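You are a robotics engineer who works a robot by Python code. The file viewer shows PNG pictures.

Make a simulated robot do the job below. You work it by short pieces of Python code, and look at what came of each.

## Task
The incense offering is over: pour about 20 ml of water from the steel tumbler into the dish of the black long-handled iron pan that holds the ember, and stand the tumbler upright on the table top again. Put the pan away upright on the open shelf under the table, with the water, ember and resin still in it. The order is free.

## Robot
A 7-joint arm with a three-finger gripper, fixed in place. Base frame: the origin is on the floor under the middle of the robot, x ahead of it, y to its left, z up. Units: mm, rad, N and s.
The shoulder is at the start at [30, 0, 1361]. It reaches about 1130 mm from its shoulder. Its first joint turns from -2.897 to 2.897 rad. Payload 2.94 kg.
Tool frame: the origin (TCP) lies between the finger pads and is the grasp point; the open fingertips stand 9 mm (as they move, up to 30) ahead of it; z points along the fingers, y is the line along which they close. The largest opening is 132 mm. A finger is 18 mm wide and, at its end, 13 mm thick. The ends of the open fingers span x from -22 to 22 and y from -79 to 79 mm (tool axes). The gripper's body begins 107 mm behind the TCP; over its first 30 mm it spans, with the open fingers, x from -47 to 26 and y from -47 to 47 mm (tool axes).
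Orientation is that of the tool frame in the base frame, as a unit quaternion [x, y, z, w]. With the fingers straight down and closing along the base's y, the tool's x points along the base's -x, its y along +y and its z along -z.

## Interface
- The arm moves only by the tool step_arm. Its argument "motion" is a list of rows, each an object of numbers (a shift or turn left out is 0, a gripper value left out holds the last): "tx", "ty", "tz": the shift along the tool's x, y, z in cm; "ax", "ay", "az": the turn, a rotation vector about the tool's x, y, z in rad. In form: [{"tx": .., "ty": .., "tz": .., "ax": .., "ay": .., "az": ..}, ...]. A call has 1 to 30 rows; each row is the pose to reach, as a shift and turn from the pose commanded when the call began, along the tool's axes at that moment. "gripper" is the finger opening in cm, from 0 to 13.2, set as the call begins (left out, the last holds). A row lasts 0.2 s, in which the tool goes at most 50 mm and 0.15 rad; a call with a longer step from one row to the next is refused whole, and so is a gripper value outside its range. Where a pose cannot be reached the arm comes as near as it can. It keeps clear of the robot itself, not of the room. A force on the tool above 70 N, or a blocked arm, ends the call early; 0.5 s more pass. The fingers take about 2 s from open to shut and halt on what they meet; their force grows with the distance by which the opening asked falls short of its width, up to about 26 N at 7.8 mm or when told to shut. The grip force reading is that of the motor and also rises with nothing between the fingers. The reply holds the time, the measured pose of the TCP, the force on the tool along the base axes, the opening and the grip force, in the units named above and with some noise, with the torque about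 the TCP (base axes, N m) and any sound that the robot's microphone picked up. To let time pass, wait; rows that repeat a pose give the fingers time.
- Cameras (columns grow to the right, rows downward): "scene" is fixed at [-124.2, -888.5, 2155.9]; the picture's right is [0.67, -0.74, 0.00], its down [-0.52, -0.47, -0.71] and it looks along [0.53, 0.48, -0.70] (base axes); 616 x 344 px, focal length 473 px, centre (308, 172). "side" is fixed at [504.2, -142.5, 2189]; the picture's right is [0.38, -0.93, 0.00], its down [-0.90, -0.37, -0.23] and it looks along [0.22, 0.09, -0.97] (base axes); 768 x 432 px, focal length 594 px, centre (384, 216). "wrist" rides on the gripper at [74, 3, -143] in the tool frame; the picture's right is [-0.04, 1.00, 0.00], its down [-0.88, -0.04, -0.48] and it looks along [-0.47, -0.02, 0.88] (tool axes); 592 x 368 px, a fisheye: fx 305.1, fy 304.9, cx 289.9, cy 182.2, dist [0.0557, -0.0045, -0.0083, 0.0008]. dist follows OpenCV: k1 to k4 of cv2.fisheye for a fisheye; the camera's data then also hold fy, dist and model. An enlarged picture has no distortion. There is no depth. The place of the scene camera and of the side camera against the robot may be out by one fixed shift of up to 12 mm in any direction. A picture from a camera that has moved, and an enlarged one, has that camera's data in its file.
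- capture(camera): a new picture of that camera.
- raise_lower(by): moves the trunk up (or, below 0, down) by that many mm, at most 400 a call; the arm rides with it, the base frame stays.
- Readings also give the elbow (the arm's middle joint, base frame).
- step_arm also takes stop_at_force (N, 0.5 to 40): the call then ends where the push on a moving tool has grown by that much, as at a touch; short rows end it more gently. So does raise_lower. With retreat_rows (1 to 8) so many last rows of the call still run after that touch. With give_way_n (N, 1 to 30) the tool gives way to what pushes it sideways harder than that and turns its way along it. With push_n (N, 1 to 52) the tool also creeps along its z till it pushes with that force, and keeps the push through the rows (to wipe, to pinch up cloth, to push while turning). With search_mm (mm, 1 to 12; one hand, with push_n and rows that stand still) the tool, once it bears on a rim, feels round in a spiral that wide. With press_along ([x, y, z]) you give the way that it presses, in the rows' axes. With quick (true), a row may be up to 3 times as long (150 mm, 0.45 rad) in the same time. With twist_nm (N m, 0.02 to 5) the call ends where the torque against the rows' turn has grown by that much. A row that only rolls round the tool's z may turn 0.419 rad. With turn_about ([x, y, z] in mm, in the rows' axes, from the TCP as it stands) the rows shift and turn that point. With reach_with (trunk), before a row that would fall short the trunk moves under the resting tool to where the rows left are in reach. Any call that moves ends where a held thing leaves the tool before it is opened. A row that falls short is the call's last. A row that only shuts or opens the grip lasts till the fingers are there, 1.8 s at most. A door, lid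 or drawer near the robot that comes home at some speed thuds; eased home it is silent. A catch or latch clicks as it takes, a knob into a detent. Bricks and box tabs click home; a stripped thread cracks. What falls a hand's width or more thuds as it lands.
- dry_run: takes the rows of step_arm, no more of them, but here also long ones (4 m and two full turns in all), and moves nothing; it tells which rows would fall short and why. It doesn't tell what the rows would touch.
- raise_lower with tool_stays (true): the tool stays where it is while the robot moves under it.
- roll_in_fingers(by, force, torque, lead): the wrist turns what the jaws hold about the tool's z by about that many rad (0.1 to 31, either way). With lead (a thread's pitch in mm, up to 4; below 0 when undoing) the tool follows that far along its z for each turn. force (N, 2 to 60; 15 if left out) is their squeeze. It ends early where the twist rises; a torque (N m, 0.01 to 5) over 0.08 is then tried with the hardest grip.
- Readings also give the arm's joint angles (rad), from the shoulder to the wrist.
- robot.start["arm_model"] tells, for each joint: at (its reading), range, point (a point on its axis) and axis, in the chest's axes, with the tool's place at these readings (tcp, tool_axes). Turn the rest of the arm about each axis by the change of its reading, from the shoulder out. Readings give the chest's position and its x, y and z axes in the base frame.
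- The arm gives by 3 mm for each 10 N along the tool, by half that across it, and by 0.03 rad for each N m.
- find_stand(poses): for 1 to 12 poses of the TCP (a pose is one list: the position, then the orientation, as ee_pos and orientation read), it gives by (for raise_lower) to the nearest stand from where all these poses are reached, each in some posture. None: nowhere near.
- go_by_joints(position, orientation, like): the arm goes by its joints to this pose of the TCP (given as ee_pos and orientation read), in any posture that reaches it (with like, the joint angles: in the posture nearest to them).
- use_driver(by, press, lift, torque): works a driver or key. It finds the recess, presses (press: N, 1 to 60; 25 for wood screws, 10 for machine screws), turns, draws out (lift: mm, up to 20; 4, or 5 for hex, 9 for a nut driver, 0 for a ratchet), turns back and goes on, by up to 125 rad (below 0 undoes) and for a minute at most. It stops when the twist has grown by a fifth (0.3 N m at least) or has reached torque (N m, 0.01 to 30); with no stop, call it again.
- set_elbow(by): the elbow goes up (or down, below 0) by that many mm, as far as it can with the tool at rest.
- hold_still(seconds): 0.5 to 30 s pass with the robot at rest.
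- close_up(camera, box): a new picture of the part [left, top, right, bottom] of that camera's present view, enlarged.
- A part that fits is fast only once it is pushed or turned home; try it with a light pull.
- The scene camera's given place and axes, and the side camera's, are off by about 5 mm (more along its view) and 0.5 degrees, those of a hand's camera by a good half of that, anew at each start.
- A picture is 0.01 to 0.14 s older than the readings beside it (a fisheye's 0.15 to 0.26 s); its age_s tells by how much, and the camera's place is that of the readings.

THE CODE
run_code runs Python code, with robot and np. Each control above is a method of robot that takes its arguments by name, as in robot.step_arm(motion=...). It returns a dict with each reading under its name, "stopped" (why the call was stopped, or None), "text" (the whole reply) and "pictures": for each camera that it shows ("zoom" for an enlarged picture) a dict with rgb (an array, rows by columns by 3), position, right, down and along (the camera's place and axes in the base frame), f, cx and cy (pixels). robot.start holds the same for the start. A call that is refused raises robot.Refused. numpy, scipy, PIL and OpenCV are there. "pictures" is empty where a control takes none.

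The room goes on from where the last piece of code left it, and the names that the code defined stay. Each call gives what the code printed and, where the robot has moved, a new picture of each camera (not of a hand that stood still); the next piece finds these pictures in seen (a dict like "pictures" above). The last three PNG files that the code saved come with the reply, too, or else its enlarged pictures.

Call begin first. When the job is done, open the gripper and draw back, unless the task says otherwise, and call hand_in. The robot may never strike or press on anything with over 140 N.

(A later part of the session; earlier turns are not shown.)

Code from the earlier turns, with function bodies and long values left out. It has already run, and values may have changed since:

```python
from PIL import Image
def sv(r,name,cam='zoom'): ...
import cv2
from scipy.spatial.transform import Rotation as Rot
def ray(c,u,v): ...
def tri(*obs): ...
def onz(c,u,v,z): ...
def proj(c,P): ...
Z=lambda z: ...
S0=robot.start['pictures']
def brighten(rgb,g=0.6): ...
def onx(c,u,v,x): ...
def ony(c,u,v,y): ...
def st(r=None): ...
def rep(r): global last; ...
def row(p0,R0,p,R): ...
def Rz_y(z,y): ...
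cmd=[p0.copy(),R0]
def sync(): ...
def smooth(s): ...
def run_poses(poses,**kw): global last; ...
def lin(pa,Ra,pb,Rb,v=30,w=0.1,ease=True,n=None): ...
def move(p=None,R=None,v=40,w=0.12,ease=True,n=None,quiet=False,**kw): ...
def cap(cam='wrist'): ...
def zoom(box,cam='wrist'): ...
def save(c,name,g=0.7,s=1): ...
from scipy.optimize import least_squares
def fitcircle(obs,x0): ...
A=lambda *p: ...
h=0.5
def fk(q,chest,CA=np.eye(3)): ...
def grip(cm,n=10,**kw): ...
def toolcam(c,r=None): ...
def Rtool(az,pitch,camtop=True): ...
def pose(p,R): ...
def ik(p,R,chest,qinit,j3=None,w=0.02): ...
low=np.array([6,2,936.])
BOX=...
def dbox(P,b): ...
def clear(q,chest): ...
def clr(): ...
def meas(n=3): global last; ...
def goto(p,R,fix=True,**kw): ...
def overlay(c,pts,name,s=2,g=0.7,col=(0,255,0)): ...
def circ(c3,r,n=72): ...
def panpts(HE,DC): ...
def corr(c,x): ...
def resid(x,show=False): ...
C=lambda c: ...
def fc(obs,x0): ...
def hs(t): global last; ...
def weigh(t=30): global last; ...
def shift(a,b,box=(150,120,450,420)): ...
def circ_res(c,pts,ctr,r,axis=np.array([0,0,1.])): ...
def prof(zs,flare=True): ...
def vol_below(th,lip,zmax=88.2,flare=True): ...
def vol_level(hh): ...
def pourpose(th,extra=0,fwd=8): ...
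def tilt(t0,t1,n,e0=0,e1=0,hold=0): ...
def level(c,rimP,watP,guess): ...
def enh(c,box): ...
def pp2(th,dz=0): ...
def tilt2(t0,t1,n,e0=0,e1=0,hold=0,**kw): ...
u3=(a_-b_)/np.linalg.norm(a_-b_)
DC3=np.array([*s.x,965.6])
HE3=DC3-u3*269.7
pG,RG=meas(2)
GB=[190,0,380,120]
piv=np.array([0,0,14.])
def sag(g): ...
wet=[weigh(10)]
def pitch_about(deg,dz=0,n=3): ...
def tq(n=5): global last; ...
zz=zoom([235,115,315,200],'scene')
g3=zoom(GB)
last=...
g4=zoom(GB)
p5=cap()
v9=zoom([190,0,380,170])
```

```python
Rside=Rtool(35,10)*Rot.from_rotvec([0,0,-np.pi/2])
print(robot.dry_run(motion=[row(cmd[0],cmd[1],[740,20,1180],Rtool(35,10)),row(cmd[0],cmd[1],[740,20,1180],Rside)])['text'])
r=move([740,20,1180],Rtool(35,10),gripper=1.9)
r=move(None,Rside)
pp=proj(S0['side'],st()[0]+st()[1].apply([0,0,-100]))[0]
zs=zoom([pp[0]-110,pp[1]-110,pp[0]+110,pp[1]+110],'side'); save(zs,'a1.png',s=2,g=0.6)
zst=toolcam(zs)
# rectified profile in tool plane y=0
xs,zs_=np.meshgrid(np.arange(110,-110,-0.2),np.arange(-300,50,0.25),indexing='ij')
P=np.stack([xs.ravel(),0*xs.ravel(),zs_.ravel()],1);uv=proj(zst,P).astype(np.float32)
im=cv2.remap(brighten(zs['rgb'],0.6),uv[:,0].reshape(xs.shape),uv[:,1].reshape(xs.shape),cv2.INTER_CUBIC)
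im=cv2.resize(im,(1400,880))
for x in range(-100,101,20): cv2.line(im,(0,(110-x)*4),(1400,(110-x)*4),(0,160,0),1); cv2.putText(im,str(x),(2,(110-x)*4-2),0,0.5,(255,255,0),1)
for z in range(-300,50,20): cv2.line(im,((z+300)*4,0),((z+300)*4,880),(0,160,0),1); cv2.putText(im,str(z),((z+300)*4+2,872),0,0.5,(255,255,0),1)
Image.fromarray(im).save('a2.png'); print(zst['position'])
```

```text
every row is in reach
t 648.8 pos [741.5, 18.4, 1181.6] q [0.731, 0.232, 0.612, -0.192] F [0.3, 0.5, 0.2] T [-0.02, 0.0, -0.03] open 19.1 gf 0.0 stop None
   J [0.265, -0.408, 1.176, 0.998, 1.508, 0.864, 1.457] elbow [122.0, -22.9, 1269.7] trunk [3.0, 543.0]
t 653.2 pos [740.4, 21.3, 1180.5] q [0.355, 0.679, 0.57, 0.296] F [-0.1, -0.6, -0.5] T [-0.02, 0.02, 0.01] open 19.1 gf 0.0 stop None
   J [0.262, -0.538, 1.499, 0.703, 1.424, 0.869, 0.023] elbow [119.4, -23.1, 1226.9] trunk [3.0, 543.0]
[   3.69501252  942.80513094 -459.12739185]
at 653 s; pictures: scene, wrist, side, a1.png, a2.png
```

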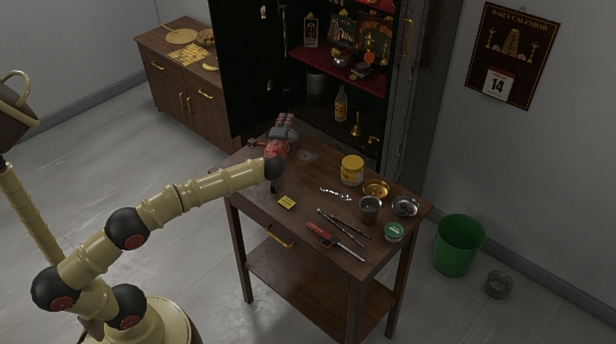

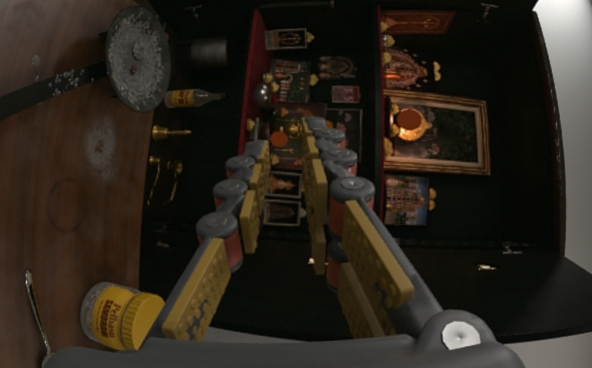

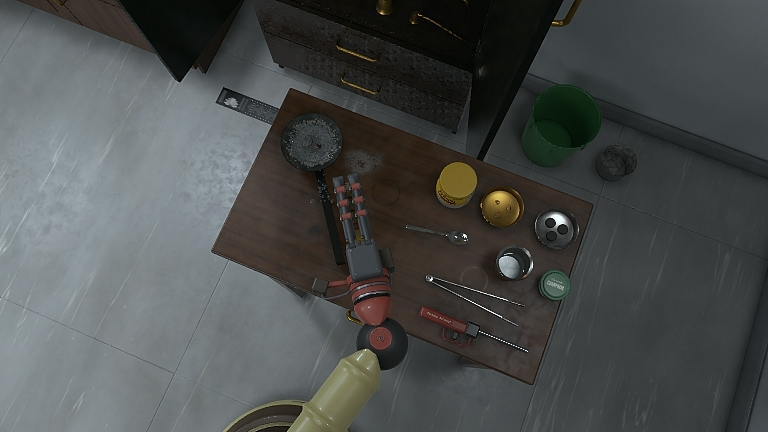

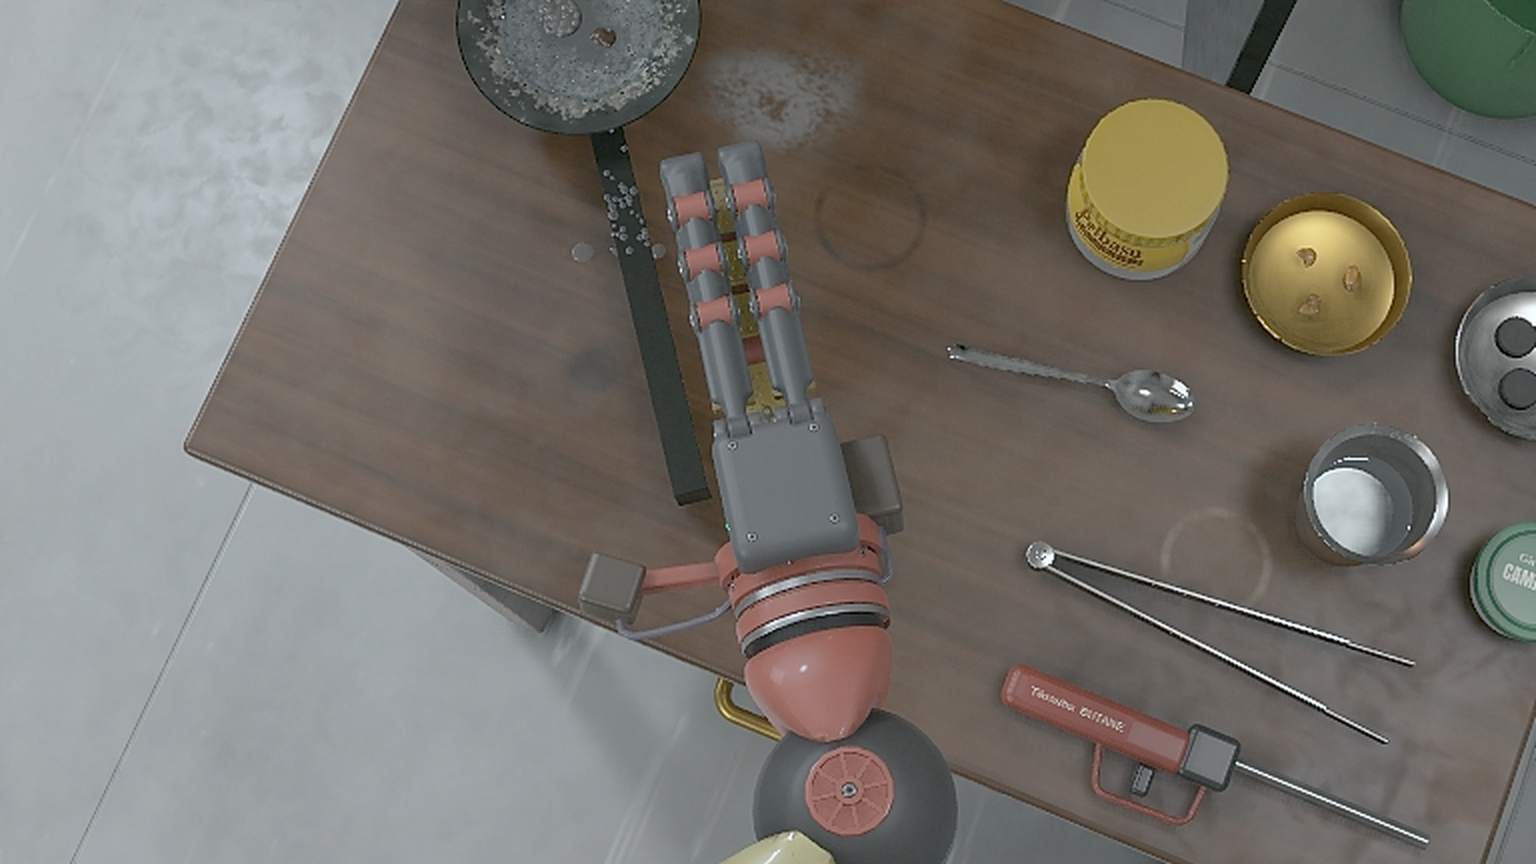

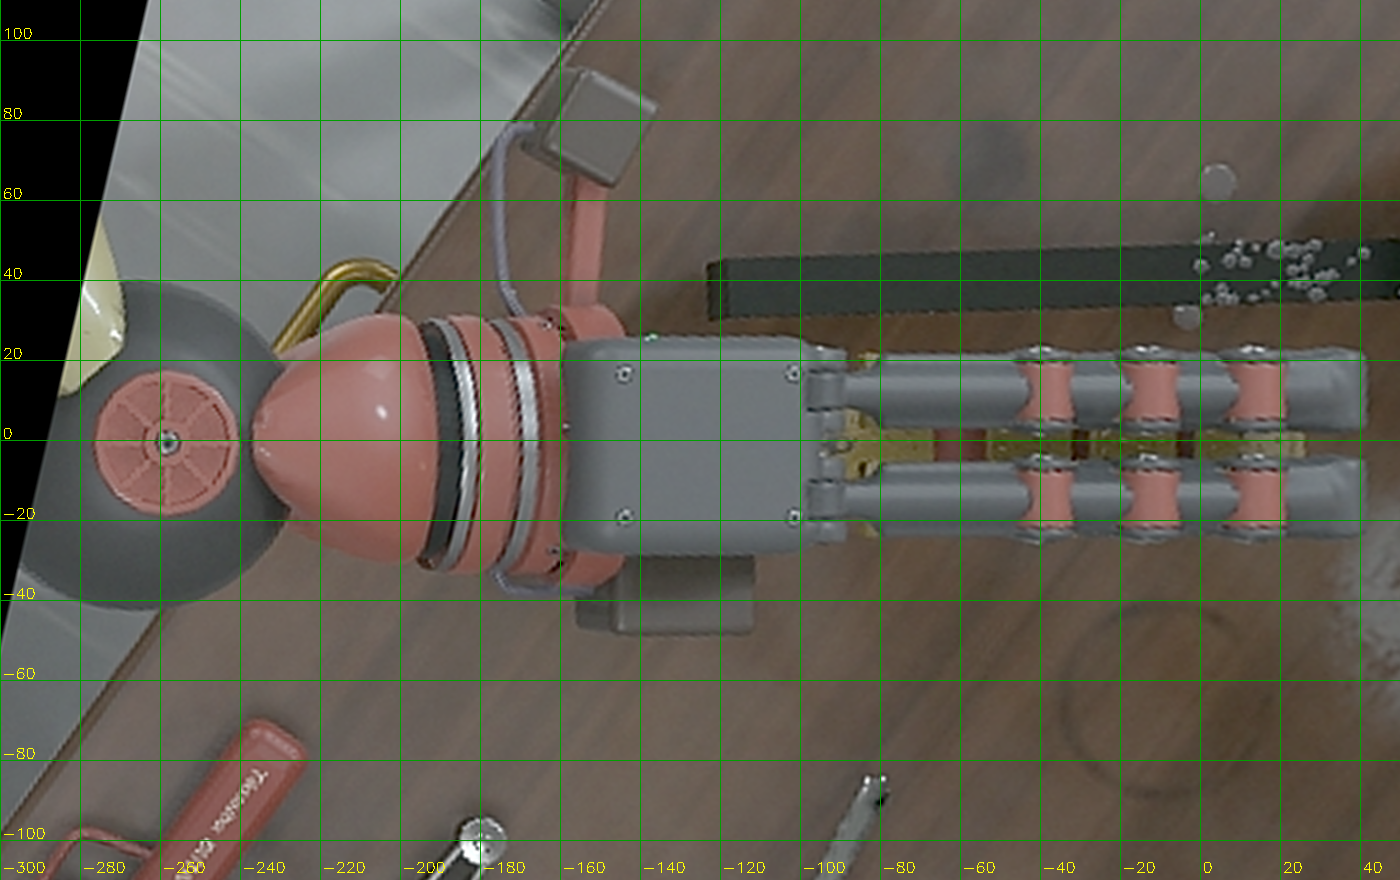

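```python
c5=C(p5)
a_=(onz(c5,555*h,305*h,945.5)+onz(c5,602*h,305*h,945.5))/2; b_=(onz(c5,565*h,680*h,945.5)+onz(c5,623*h,680*h,945.5))/2
u3=(a_-b_)/np.linalg.norm(a_-b_); AZ3=np.degrees(np.arctan2(u3[1],u3[0])); n3=np.array([-u3[1],u3[0],0])
s=least_squares(lambda x:circ_res(C(v9),A([118,512],[465,255],[792,497],[450,750]),np.array([x[0],x[1],965.6]),67.8),[870,178]); DC3=np.array([*s.x,965.6]); print(DC3,s.fun.round(1),AZ3,a_,b_)
HE3=DC3-u3*269.7; HE3[2]=944
piv=np.array([0,0,8.])
gc_=a_+u3*((DC3-a_)@u3-(269.7-169)); gc_[2]=943.6
r=move(None,Rtool(35,10),gripper=4.5)
Rg=Rtool(AZ3,25); pg=gc_-Rg.apply(piv); print(pg)
r=move(pg+[0,0,90]-u3*15,Rg,v=25)
r=goto(pg+np.array([0,0,30])-u3*10,Rg,v=15); clr()
r=move(pg,Rg,v=4,stop_at_force=2.5)
pm,Rm=meas(2); print(pm-pg,(Rg.inv()*Rm).as_rotvec())
c=cap(); overlay(C(c),panpts(HE3,DC3),'a1.png')
```

```text
[870.42836448 176.37035338 965.6       ] [0.8 0.6 0.7 0.4] 36.28568397481464 [821.5  140.75 945.5 ] [708.45  57.75 945.5 ]
t 658.1 pos [740.4, 21.8, 1180.2] q [0.732, 0.231, 0.611, -0.195] F [0.1, -0.1, 0.2] T [-0.01, 0.06, -0.01] open 45.3 gf 0.0 stop None
   J [0.262, -0.403, 1.157, 1.035, 1.524, 0.857, 1.435] elbow [120.3, -26.3, 1282.8] trunk [-6.0, 534.0]
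[783.26786477 112.68040934 946.98094609]
t 660.8 pos [771.3, 105.3, 1037.4] q [0.801, 0.262, 0.512, -0.168] F [0.1, -0.3, -0.4] T [0.01, -0.02, -0.05] open 45.3 gf 0.1 stop None
   J [0.075, -0.25, 1.124, 1.066, 1.34, 0.653, 1.515] elbow [172.9, -10.1, 1264.3] trunk [-6.0, 534.0]
t 665.1 pos [775.8, 105.5, 976.9] q [0.803, 0.263, 0.508, -0.166] F [-0.2, -0.5, -0.6] T [-0.01, 0.04, 0.0] open 45.3 gf 0.1 stop None
   J [0.07, -0.227, 1.215, 1.044, 1.447, 0.63, 1.377] elbow [186.2, -10.0, 1243.0] trunk [1.0, 541.0]
   clear {'upper': ('top', 438), 'fore': ('top', 135), 'hand': ('top', 72), 'cam': ('top', 152)}
t 667.8 pos [785.8, 112.0, 946.8] q [0.803, 0.263, 0.508, -0.166] F [0.7, -0.9, 0.5] T [0.01, 0.02, -0.04] open 45.3 gf 0.0 stop None
   J [0.058, -0.188, 1.255, 1.005, 1.504, 0.616, 1.312] elbow [204.7, -11.5, 1228.3] trunk [1.0, 541.0]
[ 2.43213523 -0.73040934  0.11905391] [-0.00086661 -0.00653347 -0.00026901]
at 669 s; pictures: scene, wrist, side, a1.png
```

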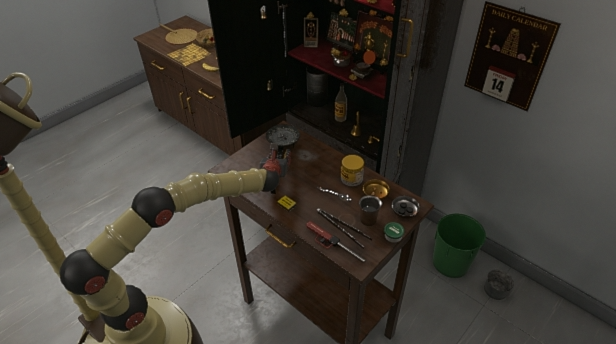

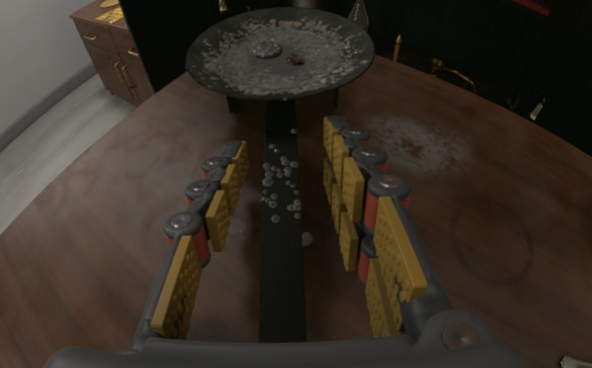

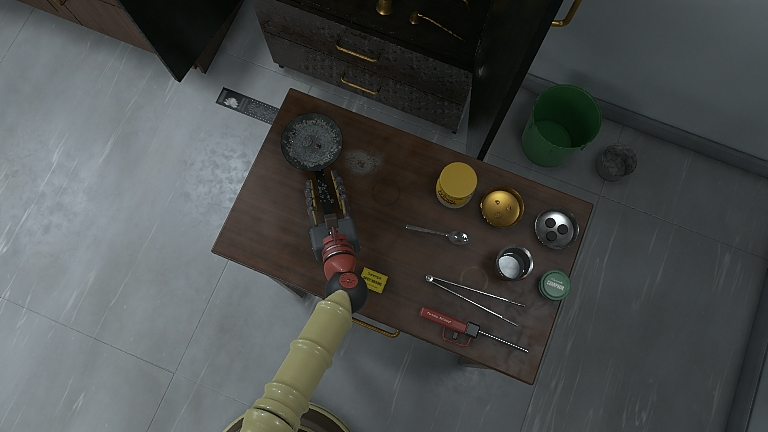

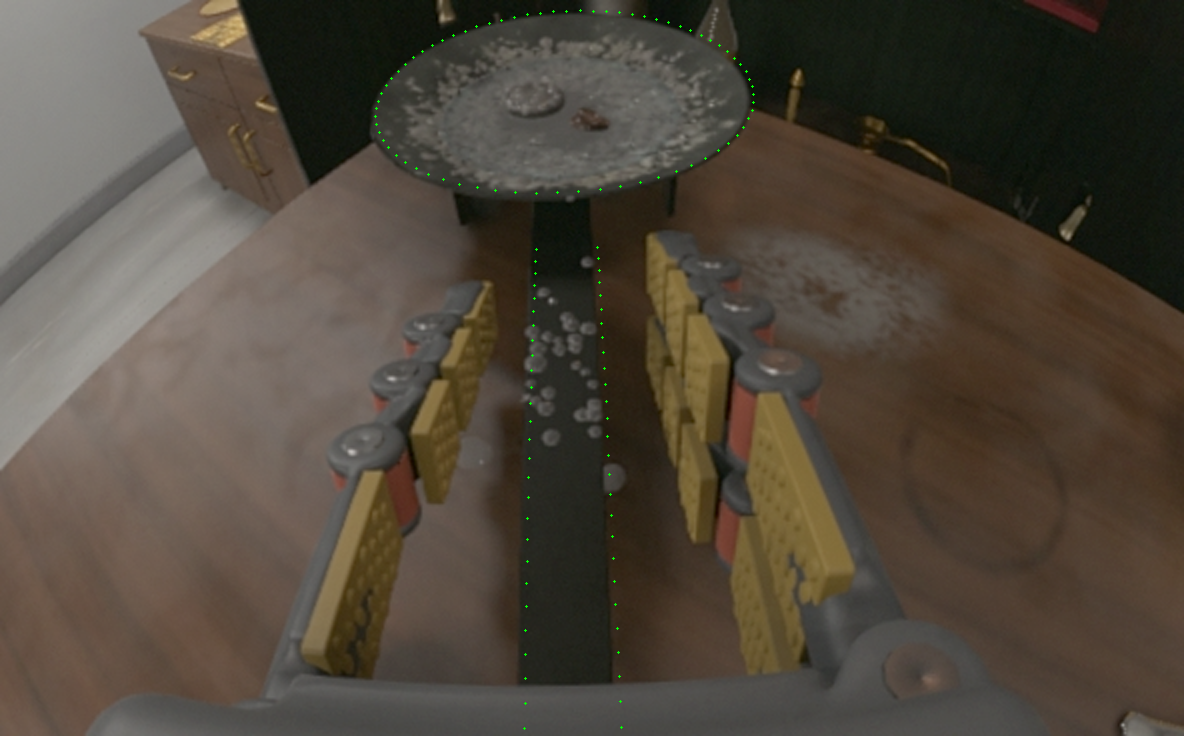

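```python
r=move(cmd[0]+n3*2.2,n=2)
pitch_about(2.5,0,n=5); print(tq(2))
for i in range(9):
    pitch_about(0.5,0,n=2); rr=robot.hold_still(seconds=1.0); last=rr; p,R=st()
    print('pitch %.2f zc %.1f'%(np.degrees(np.arcsin(-R.apply([0,0,1])[2])),(p+R.apply(piv))[2]),rr['mean force'],rr['torque'])
    if rr['mean force'][2]>0.7: break
c=cap(); overlay(C(c),panpts(HE3,DC3),'a1.png')
zz=zoom([235,120,315,205],'scene'); save(zz,'a2.png',s=2,g=0.6)
```

```text
t 669.5 pos [782.2, 113.9, 946.5] q [0.804, 0.262, 0.508, -0.166] F [-0.7, -0.5, -0.3] T [0.01, 0.01, 0.01] open 45.3 gf 0.1 stop None
   J [0.054, -0.197, 1.258, 1.011, 1.51, 0.611, 1.309] elbow [200.7, -11.3, 1228.1] trunk [1.0, 541.0]
Tpitch -0.006 Fz -0.07 pitch 23.00 zc 943.8
pitch 22.47 zc 943.8 [0.2, -0.33, -0.1] [0.02, 0.01, 0.04]
pitch 22.02 zc 944.7 [0.02, -0.15, -0.49] [0.0, -0.02, 0.04]
pitch 21.31 zc 944.4 [0.11, -0.3, 0.02] [0.0, 0.0, 0.0]
pitch 21.11 zc 943.0 [-0.56, -0.18, 1.56] [-0.15, 0.23, -0.02]
at 679 s; pictures: scene, wrist, side, a1.png, a2.png
```

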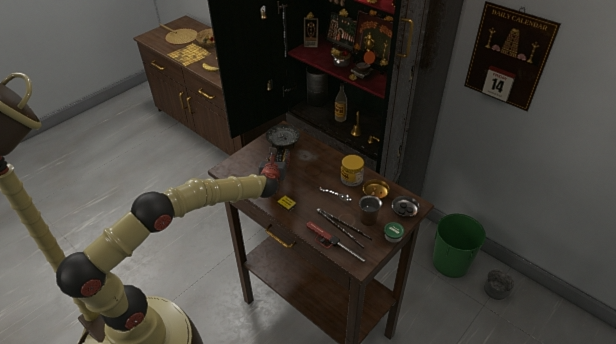

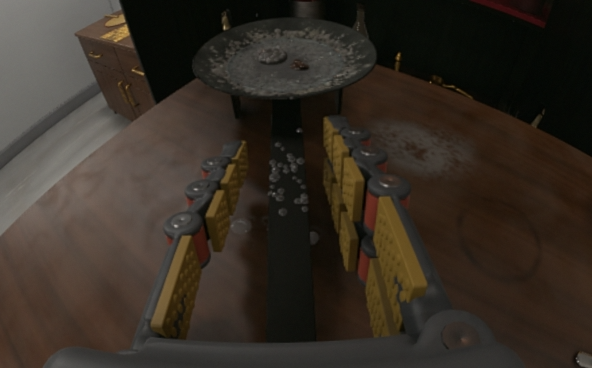

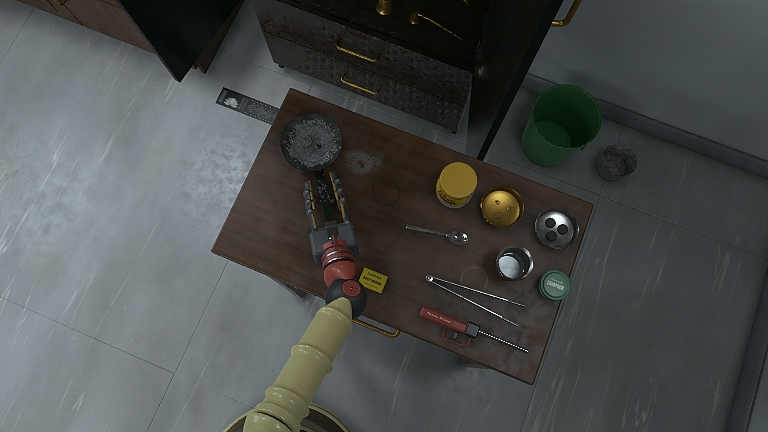

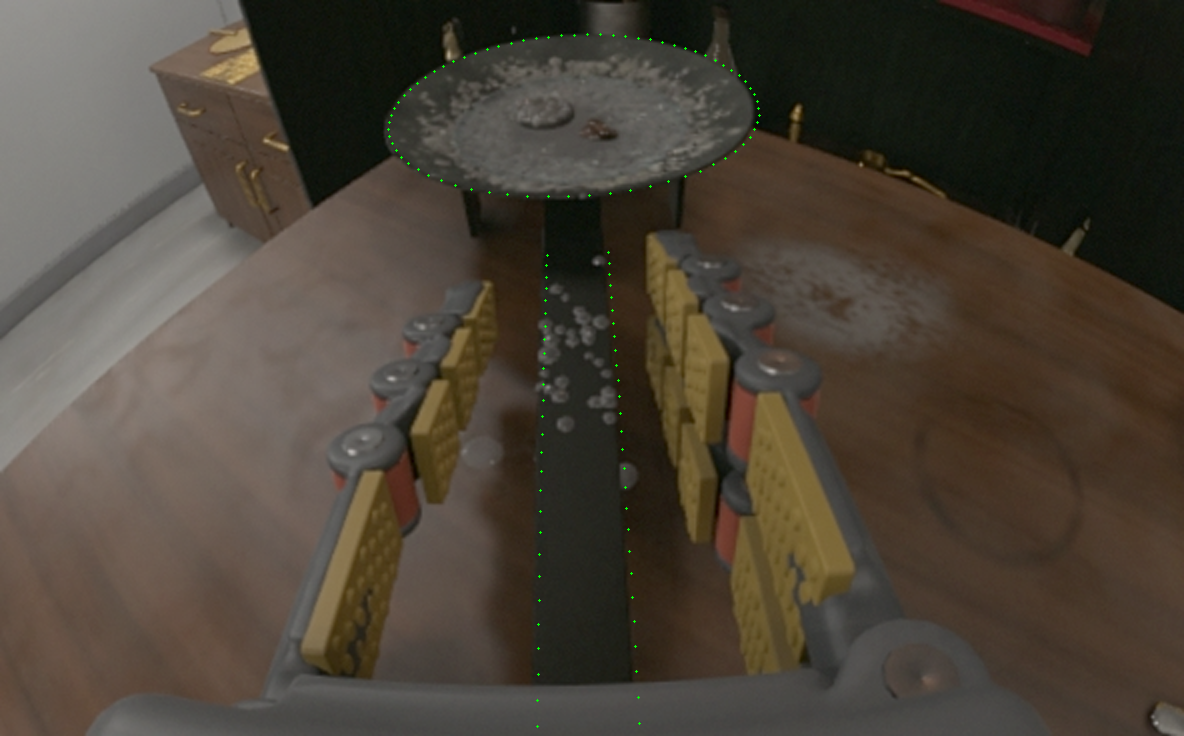

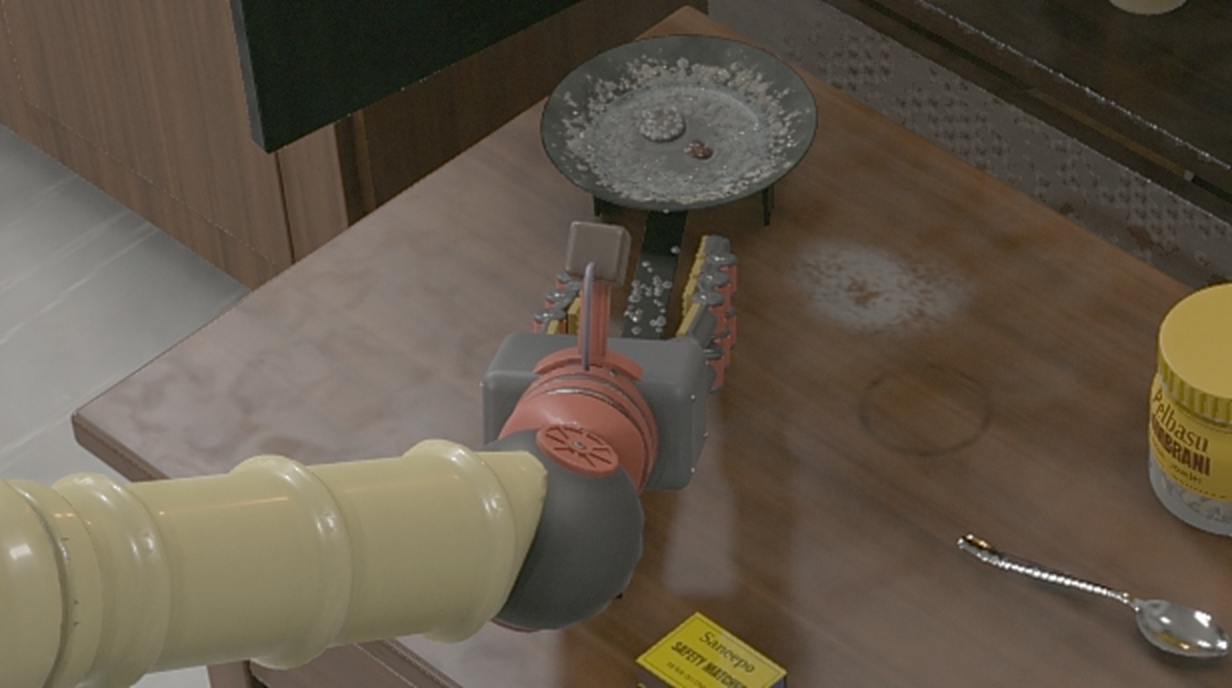

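```python
r=grip(2.4,n=5)
r=grip(0,n=7)
pG,RG=meas(2); RGc=cmd[1]; print(pG,tq(2))
GB=[190,0,390,130]
g0=zoom(GB); g0t=toolcam(C(g0)); save(g0,'a1.png',s=1.3)
DCt=RG.inv().apply(DC3-pG); HEt=RG.inv().apply(HE3-pG); upP=RG.inv().apply([0,0,1])
far=RG.inv().apply(DC3+u3*55+[0,0,-8]-pG)
y0=proj(g0t,far)[0]; y1=proj(g0t,piv+Rot.from_rotvec([0,-np.radians(1),0]).apply(far-piv))[0]; PXDEG=y1[1]-y0[1]; print(y0,y1)
def sag(g):
    a=cv2.cvtColor(g0['rgb'],cv2.COLOR_RGB2GRAY);b=cv2.cvtColor(g['rgb'],cv2.COLOR_RGB2GRAY)
    yy=int(y0[1]);T=a[yy-28:yy+12,200:390]
    m=cv2.matchTemplate(b[0:yy+120,170:420],T,cv2.TM_CCOEFF_NORMED);_,mx,_,loc=cv2.minMaxLoc(m)
    return round(float((loc[1]-(yy-28))/PXDEG),2),loc[0]-30,round(mx,2)
r=move(cmd[0]+[0,0,12],v=2.5)
print(tq(4),sag(zoom(GB)))
wet.append(weigh(15))
g2=zoom(GB); print('sag',sag(g2)); save(g2,'a2.png',s=1.3)
```

```text
t 680.7 pos [781.4, 114.1, 946.2] q [0.784, 0.255, 0.537, -0.177] F [0.0, -0.3, 0.2] T [-0.11, 0.11, 0.0] open 24.4 gf 0.1 stop None
   J [0.065, -0.234, 1.349, 0.974, 1.648, 0.644, 1.189] elbow [194.7, -10.0, 1213.1] trunk [1.0, 541.0]
t 682.9 pos [781.7, 114.1, 946.5] q [0.783, 0.257, 0.539, -0.174] F [0.1, -0.7, 1.9] T [-0.14, 0.3, 0.0] open 19.0 gf 26.3 stop None
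   J [0.063, -0.237, 1.354, 0.972, 1.653, 0.642, 1.178] elbow [197.1, -8.7, 1215.2] trunk [1.0, 541.0]
[781.7 114.1 946.5] Tpitch 0.194 Fz 2.05 pitch 21.00 zc 943.6
[277.81562937 214.08783688] [278.28090551 222.55493793]
t 686.7 pos [782.7, 113.0, 958.9] q [0.784, 0.257, 0.538, -0.174] F [-0.3, -0.1, -2.3] T [-0.14, 0.21, 0.0] open 19.0 gf 26.1 stop None
   J [0.065, -0.239, 1.328, 0.984, 1.628, 0.642, 1.206] elbow [194.3, -14.5, 1223.3] trunk [1.0, 541.0]
Tpitch 0.207 Fz -3.62 pitch 21.15 zc 955.7 (0.0, 0, 0.99)
weigh 15 [0.04, 0.04, -3.49] T [-0.18, 0.18, 0.0] pos [782.5, 113.3, 958.6] t 703.8
sag (0.0, 0, 0.99)
at 704 s; pictures: scene, wrist, side, a1.png, a2.png
```

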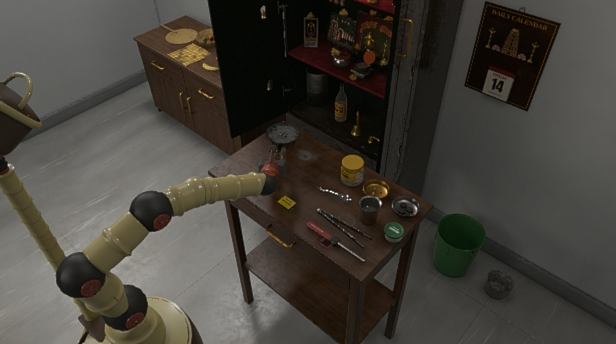

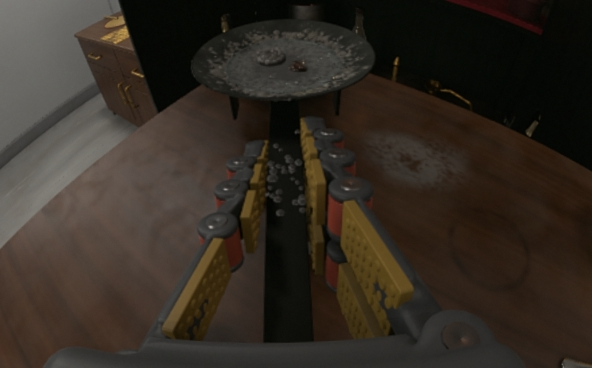

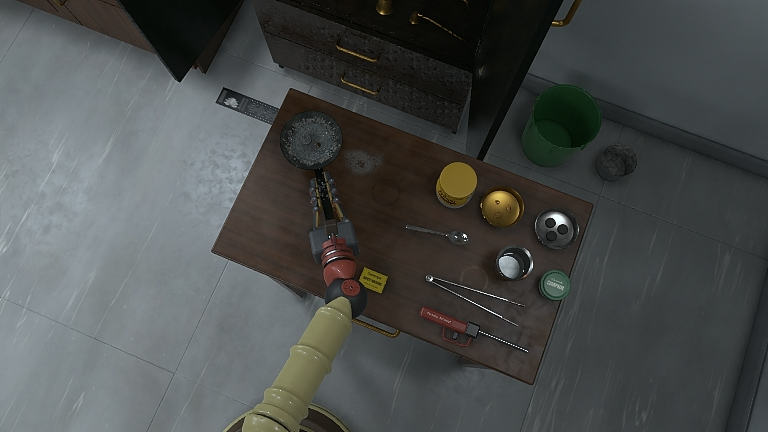

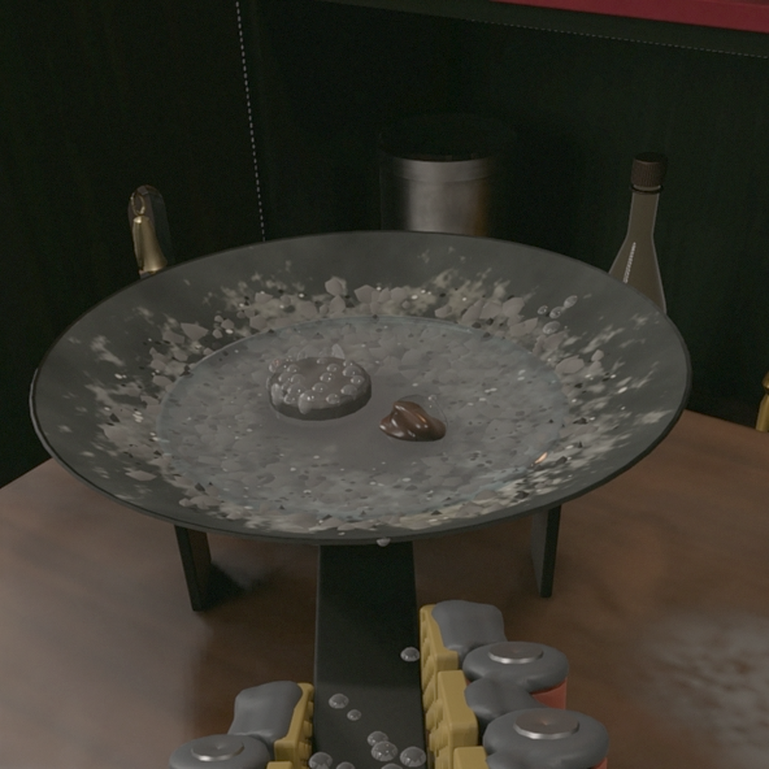

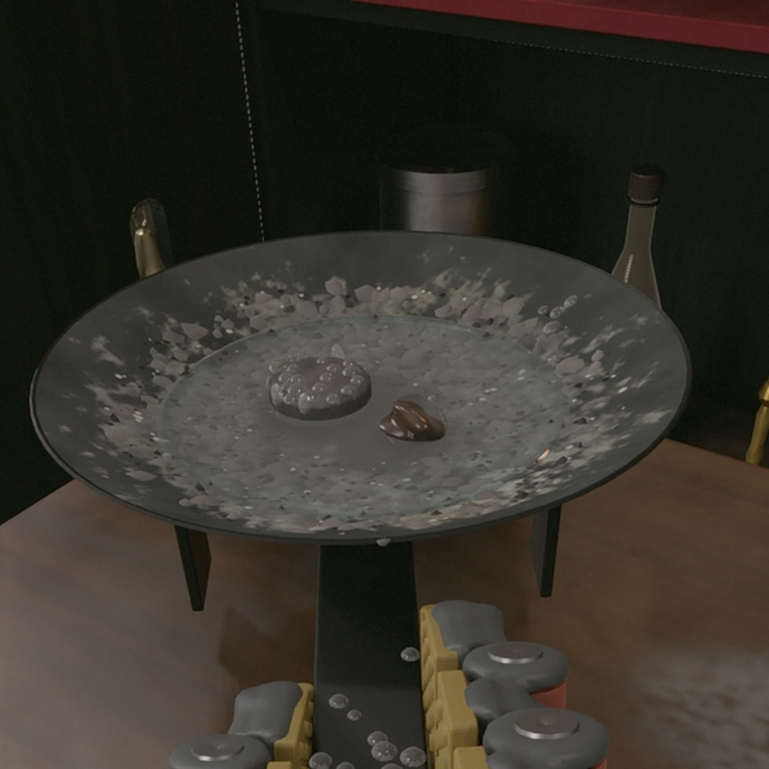

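```python
def Rpan(az): return Rot.from_euler('z',az-AZ3,degrees=True)*RGc
def panclear(p,R):
    dc=p+R.apply(DCt);he=p+R.apply(HEt)
    P=np.vstack([circ(dc,68,36),circ(dc-[0,0,56],46,12),he,he-[0,0,35],(he+dc)/2])
    d={kk:dbox(P,bb).min() for kk,bb in BOX.items()};kk=min(d,key=d.get)
    return kk,int(d[kk]),'r_base',int(np.linalg.norm(P[:,:2],axis=1).min())
ZS=946.5-908.5+347.5  # TCP height when the pan stands on the shelf
way=[([782,113,1000],AZ3),([600,-20,1000],48),([400,-170,1000],60),([400,-170,880],60),([400,-170,720],60),([400,-170,560],60),([400,-170,430],60),([580,-130,425],52),([765,-70,420],42),([765,-70,ZS],42)]
print(robot.dry_run(motion=[row(cmd[0],cmd[1],p,Rpan(a)) for p,a in way])['text'])
q=np.array(last['joint angles'])
for p,a in way:
    p=np.array(p,float);q,P,e=ik(p,Rpan(a),low,q,1.25); print(p,a,q.round(2),round(e,1),clear(q,low),panclear(p,Rpan(a)))
print('final dish',np.array(way[-1][0])+Rpan(42).apply(DCt),'handle end',np.array(way[-1][0])+Rpan(42).apply(HEt))
```

```text
every row is in reach
[ 782.  113. 1000.] 36.28568397481464 [ 0.06 -0.23  1.25  1.    1.57  0.64  1.29] 0.0 {'upper': ('top', 430), 'fore': ('top', 131), 'hand': ('top', 78), 'cam': ('top', 157)} ('top', 51, 'r_base', 653)
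[ 600.  -20. 1000.] 48 [ 0.47 -0.5   1.25  1.36  1.37  1.17  1.12] 0.0 {'upper': ('top', 523), 'fore': ('top', 176), 'hand': ('top', 86), 'cam': ('top', 167)} ('top', 54, 'r_base', 513)
[ 400. -170. 1000.] 60 [ 1.   -0.49  1.25  1.34  1.01  1.76  0.89] 0.0 {'upper': ('top', 543), 'fore': ('top', 293), 'hand': ('top', 207), 'cam': ('top', 273)} ('top', 84, 'r_base', 394)
[ 400. -170.  880.] 60 [ 1.   -0.29  1.25  1.42  0.98  1.61  0.66] 0.0 {'upper': ('top', 502), 'fore': ('top', 247), 'hand': ('top', 170), 'cam': ('top', 217)} ('top', 43, 'r_base', 394)
[ 400. -170.  720.] 60 [1.01 0.09 1.25 1.37 0.99 1.43 0.39] 0.0 {'upper': ('top', 415), 'fore': ('top', 248), 'hand': ('drh', 188), 'cam': ('top', 198)} ('apron', 67, 'r_base', 394)
[ 400. -170.  560.] 60 [1.01 0.52 1.25 1.14 1.02 1.32 0.21] 0.0 {'upper': ('top', 322), 'fore': ('legFR', 258), 'hand': ('legFR', 219), 'cam': ('apron', 225)} ('shelf', 196, 'r_base', 394)
[ 400. -170.  430.] 60 [1.01 0.89 1.25 0.81 1.03 1.3  0.17] 0.0 {'upper': ('top', 288), 'fore': ('legFR', 258), 'hand': ('legFR', 219), 'cam': ('legFR', 246)} ('shelf', 102, 'r_base', 394)
[ 580. -130.  425.] 52 [0.69 0.97 1.25 0.58 1.42 1.24 0.36] 0.0 {'upper': ('drh', 203), 'fore': ('legFR', 122), 'hand': ('shelf', 91), 'cam': ('legFR', 153)} ('shelf', 37, 'r_base', 547)
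[765. -70. 420.] 42 [0.41 1.19 1.25 0.07 1.69 1.03 0.68] 0.0 {'upper': ('drh', 158), 'fore': ('legFR', 108), 'hand': ('shelf', 56), 'cam': ('shelf', 135)} ('shelf', 29, 'r_base', 671)
[765.  -70.  385.5] 42 [ 0.41  1.42  1.25 -0.28  1.62  1.02  0.81] 0.0 {'upper': ('drh', 199), 'fore': ('shelf', 76), 'hand': ('shelf', 22), 'cam': ('shelf', 100)} ('shelf', 0, 'r_base', 671)
final dish [846.86641434   0.79268647 405.53535178] handle end [ 646.91024443 -179.8958037   381.5801929 ]
at 704 s; pictures: scene, wrist, side
```

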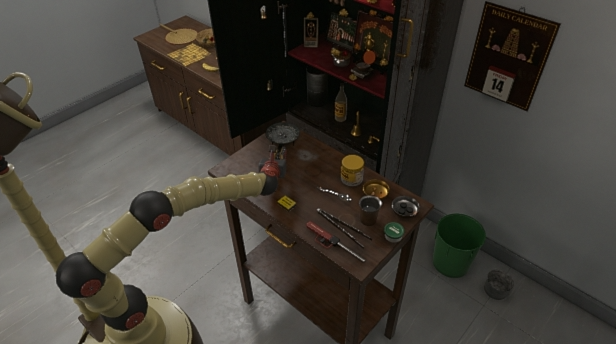

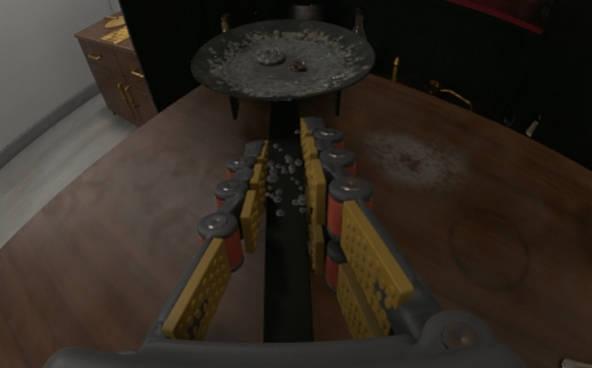

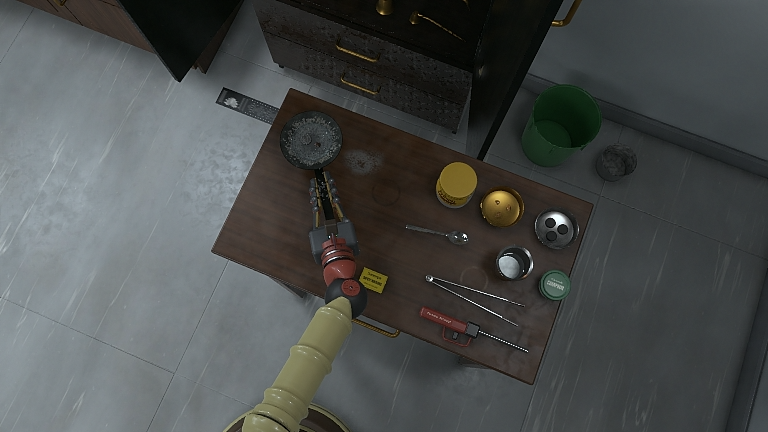

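```python
def mj(s): return s**3*(10-15*s+6*s*s)
def carry(p,az,n=30,**kw):
    pa,Ra=cmd[0].copy(),cmd[1];pb=np.array(p,float);Rb=Rpan(az);rv=(Ra.inv()*Rb).as_rotvec()
    r=run_poses([(pa+(pb-pa)*mj(i/n),Ra*Rot.from_rotvec(rv*mj(i/n))) for i in range(1,n+1)],**kw); rep(r)
    pm,Rm=st(r); g=zoom(GB); sg=sag(g)
    tl=np.degrees(np.arccos(Rm.apply(upP)[2]))
    print('   tilt %.2f'%tl,'sag',sg,panclear(pm,Rm)); clr()
    ok=(not r['stopped']) and tl<1.5 and abs(sg[0])<1.2 and 'out of reach' not in r['text']
    if not ok: print(r['text'])
    return ok,g
ok,g=carry([782,113,1000],AZ3,n=12)
if ok: ok,g=carry([600,-20,1000],48); save(g,'a1.png',s=1.3)
if ok: ok,g=carry([395,-170,1000],60); save(g,'a2.png',s=1.3)
```

```text
t 706.4 pos [781.8, 112.3, 998.1] q [0.782, 0.255, 0.541, -0.176] F [-1.0, 0.1, -3.3] T [-0.15, 0.24, 0.0] open 19.0 gf 26.0 stop None
   J [0.068, -0.25, 1.251, 1.014, 1.562, 0.646, 1.293] elbow [183.1, -11.2, 1237.7] trunk [1.0, 541.0]
   tilt 0.41 sag (0.0, 0, 0.99) ('top', 49, 'r_base', 653)
   clear {'upper': ('top', 438), 'fore': ('top', 138), 'hand': ('top', 86), 'cam': ('top', 164)}
t 712.6 pos [599.5, -20.8, 1001.7] q [0.753, 0.335, 0.518, -0.229] F [0.5, -0.1, -3.6] T [-0.18, 0.2, -0.02] open 19.0 gf 26.2 stop None
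   J [0.478, -0.553, 1.309, 1.309, 1.351, 1.182, 1.166] elbow [86.0, -29.1, 1255.0] trunk [1.0, 541.0]
   tilt 0.14 sag (0.0, 0, 0.99) ('top', 54, 'r_base', 513)
   clear {'upper': ('top', 526), 'fore': ('top', 184), 'hand': ('top', 93), 'cam': ('top', 174)}
t 720.8 pos [396.8, -171.6, 1001.1] q [0.713, 0.41, 0.493, -0.283] F [-0.1, -0.6, -4.1] T [-0.25, 0.11, -0.02] open 19.0 gf 25.6 stop None
   J [1.021, -0.436, 1.206, 1.405, 0.99, 1.737, 0.826] elbow [76.0, -73.8, 1299.0] trunk [1.0, 541.0]
   tilt 0.37 sag (0.0, 0, 0.98) ('top', 87, 'r_base', 392)
   clear {'upper': ('top', 559), 'fore': ('top', 304), 'hand': ('top', 218), 'cam': ('top', 283)}
at 721 s; pictures: scene, wrist, side, a1.png, a2.png
```

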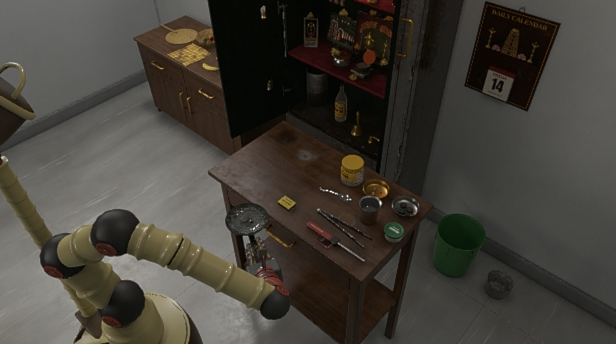

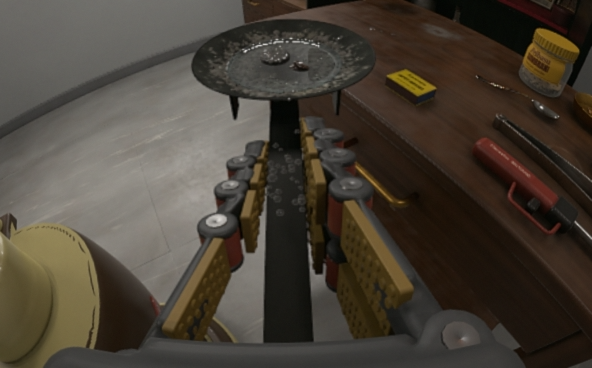

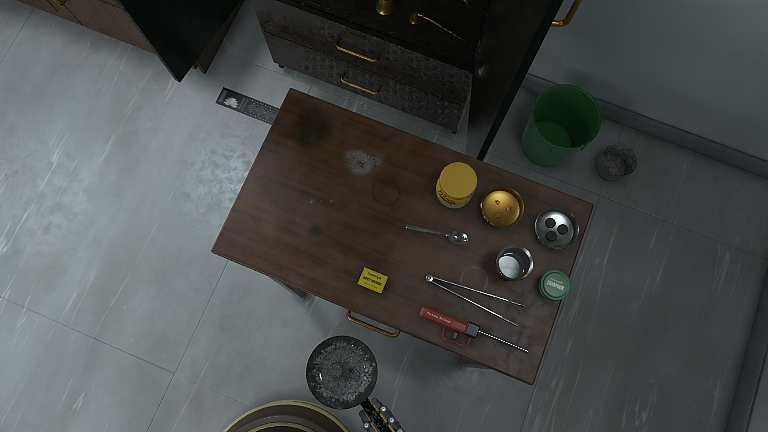

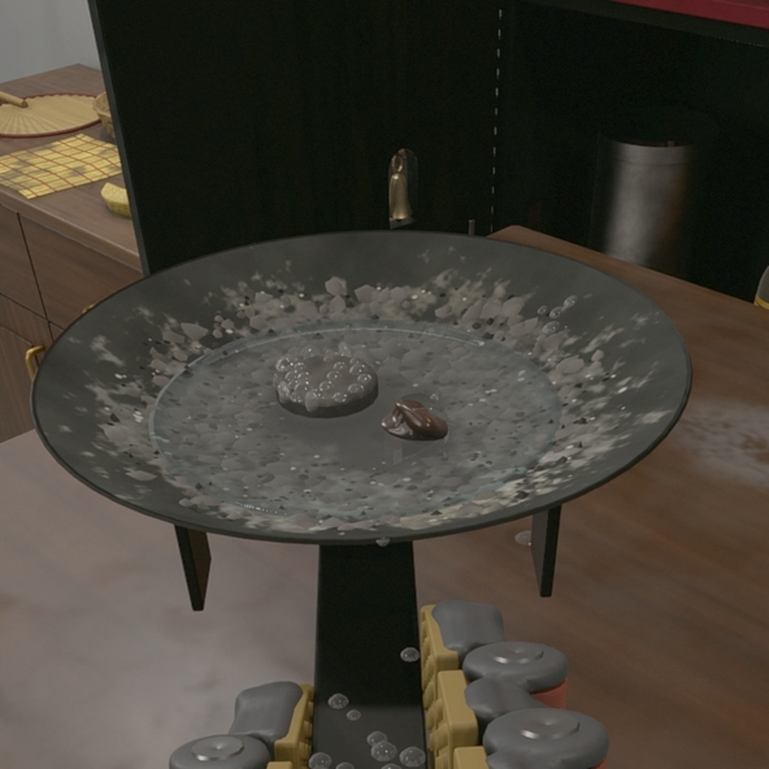

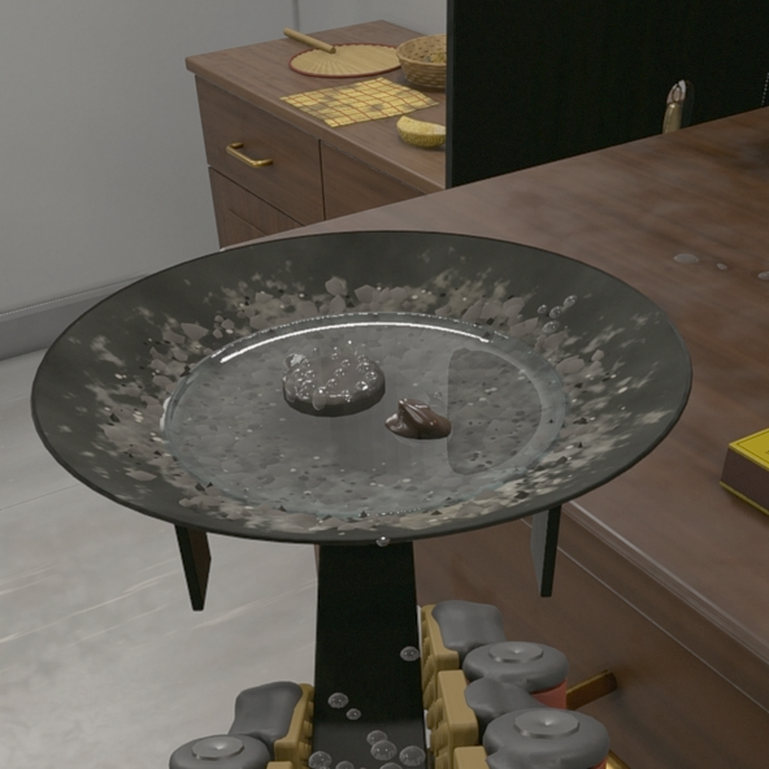

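```python
ok,g=carry([395,-170,810],60); save(g,'a1.png',s=1.3)
if ok: ok,g=carry([395,-170,620],60); save(g,'a2.png',s=1.3)
if ok: ok,g=carry([410,-170,430],60); save(g,'a3.png',s=1.3)
```

```text
t 726.9 pos [395.7, -171.7, 811.5] q [0.713, 0.41, 0.493, -0.283] F [-0.4, 0.5, -2.8] T [-0.18, 0.12, 0.01] open 19.0 gf 25.8 stop None
   J [1.021, -0.192, 1.37, 1.346, 0.97, 1.539, 0.532] elbow [121.6, -154.0, 1220.9] trunk [-27.0, 513.0]
   tilt 0.37 sag (0.0, 0, 0.99) ('drh', 29, 'r_base', 390)
   clear {'upper': ('top', 476), 'fore': ('top', 251), 'hand': ('top', 182), 'cam': ('top', 210)}
t 733.0 pos [394.3, -171.9, 622.8] q [0.713, 0.41, 0.493, -0.284] F [1.0, 0.8, -3.6] T [-0.22, 0.11, 0.01] open 19.0 gf 26.3 stop None
   J [1.023, 0.253, 1.452, 1.084, 0.991, 1.391, 0.311] elbow [172.5, -230.7, 1091.4] trunk [-18.0, 522.0]
   tilt 0.46 sag (0.0, 0, 0.99) ('apron', 141, 'r_base', 389)
   clear {'upper': ('top', 371), 'fore': ('legFR', 269), 'hand': ('apron', 217), 'cam': ('apron', 225)}
t 739.5 pos [409.1, -172.4, 431.8] q [0.713, 0.41, 0.493, -0.284] F [0.0, -0.3, -2.9] T [-0.23, 0.12, 0.0] open 19.0 gf 25.7 stop None
   J [0.997, 0.864, 1.339, 0.707, 1.038, 1.321, 0.208] elbow [206.1, -274.5, 923.8] trunk [-11.0, 529.0]
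   tilt 0.46 sag (0.0, 0, 0.98) ('shelf', 95, 'r_base', 404)
   clear {'upper': ('top', 295), 'fore': ('legFR', 254), 'hand': ('legFR', 212), 'cam': ('legFR', 240)}
at 739 s; pictures: scene, wrist, side, a1.png, a2.png, a3.png
```

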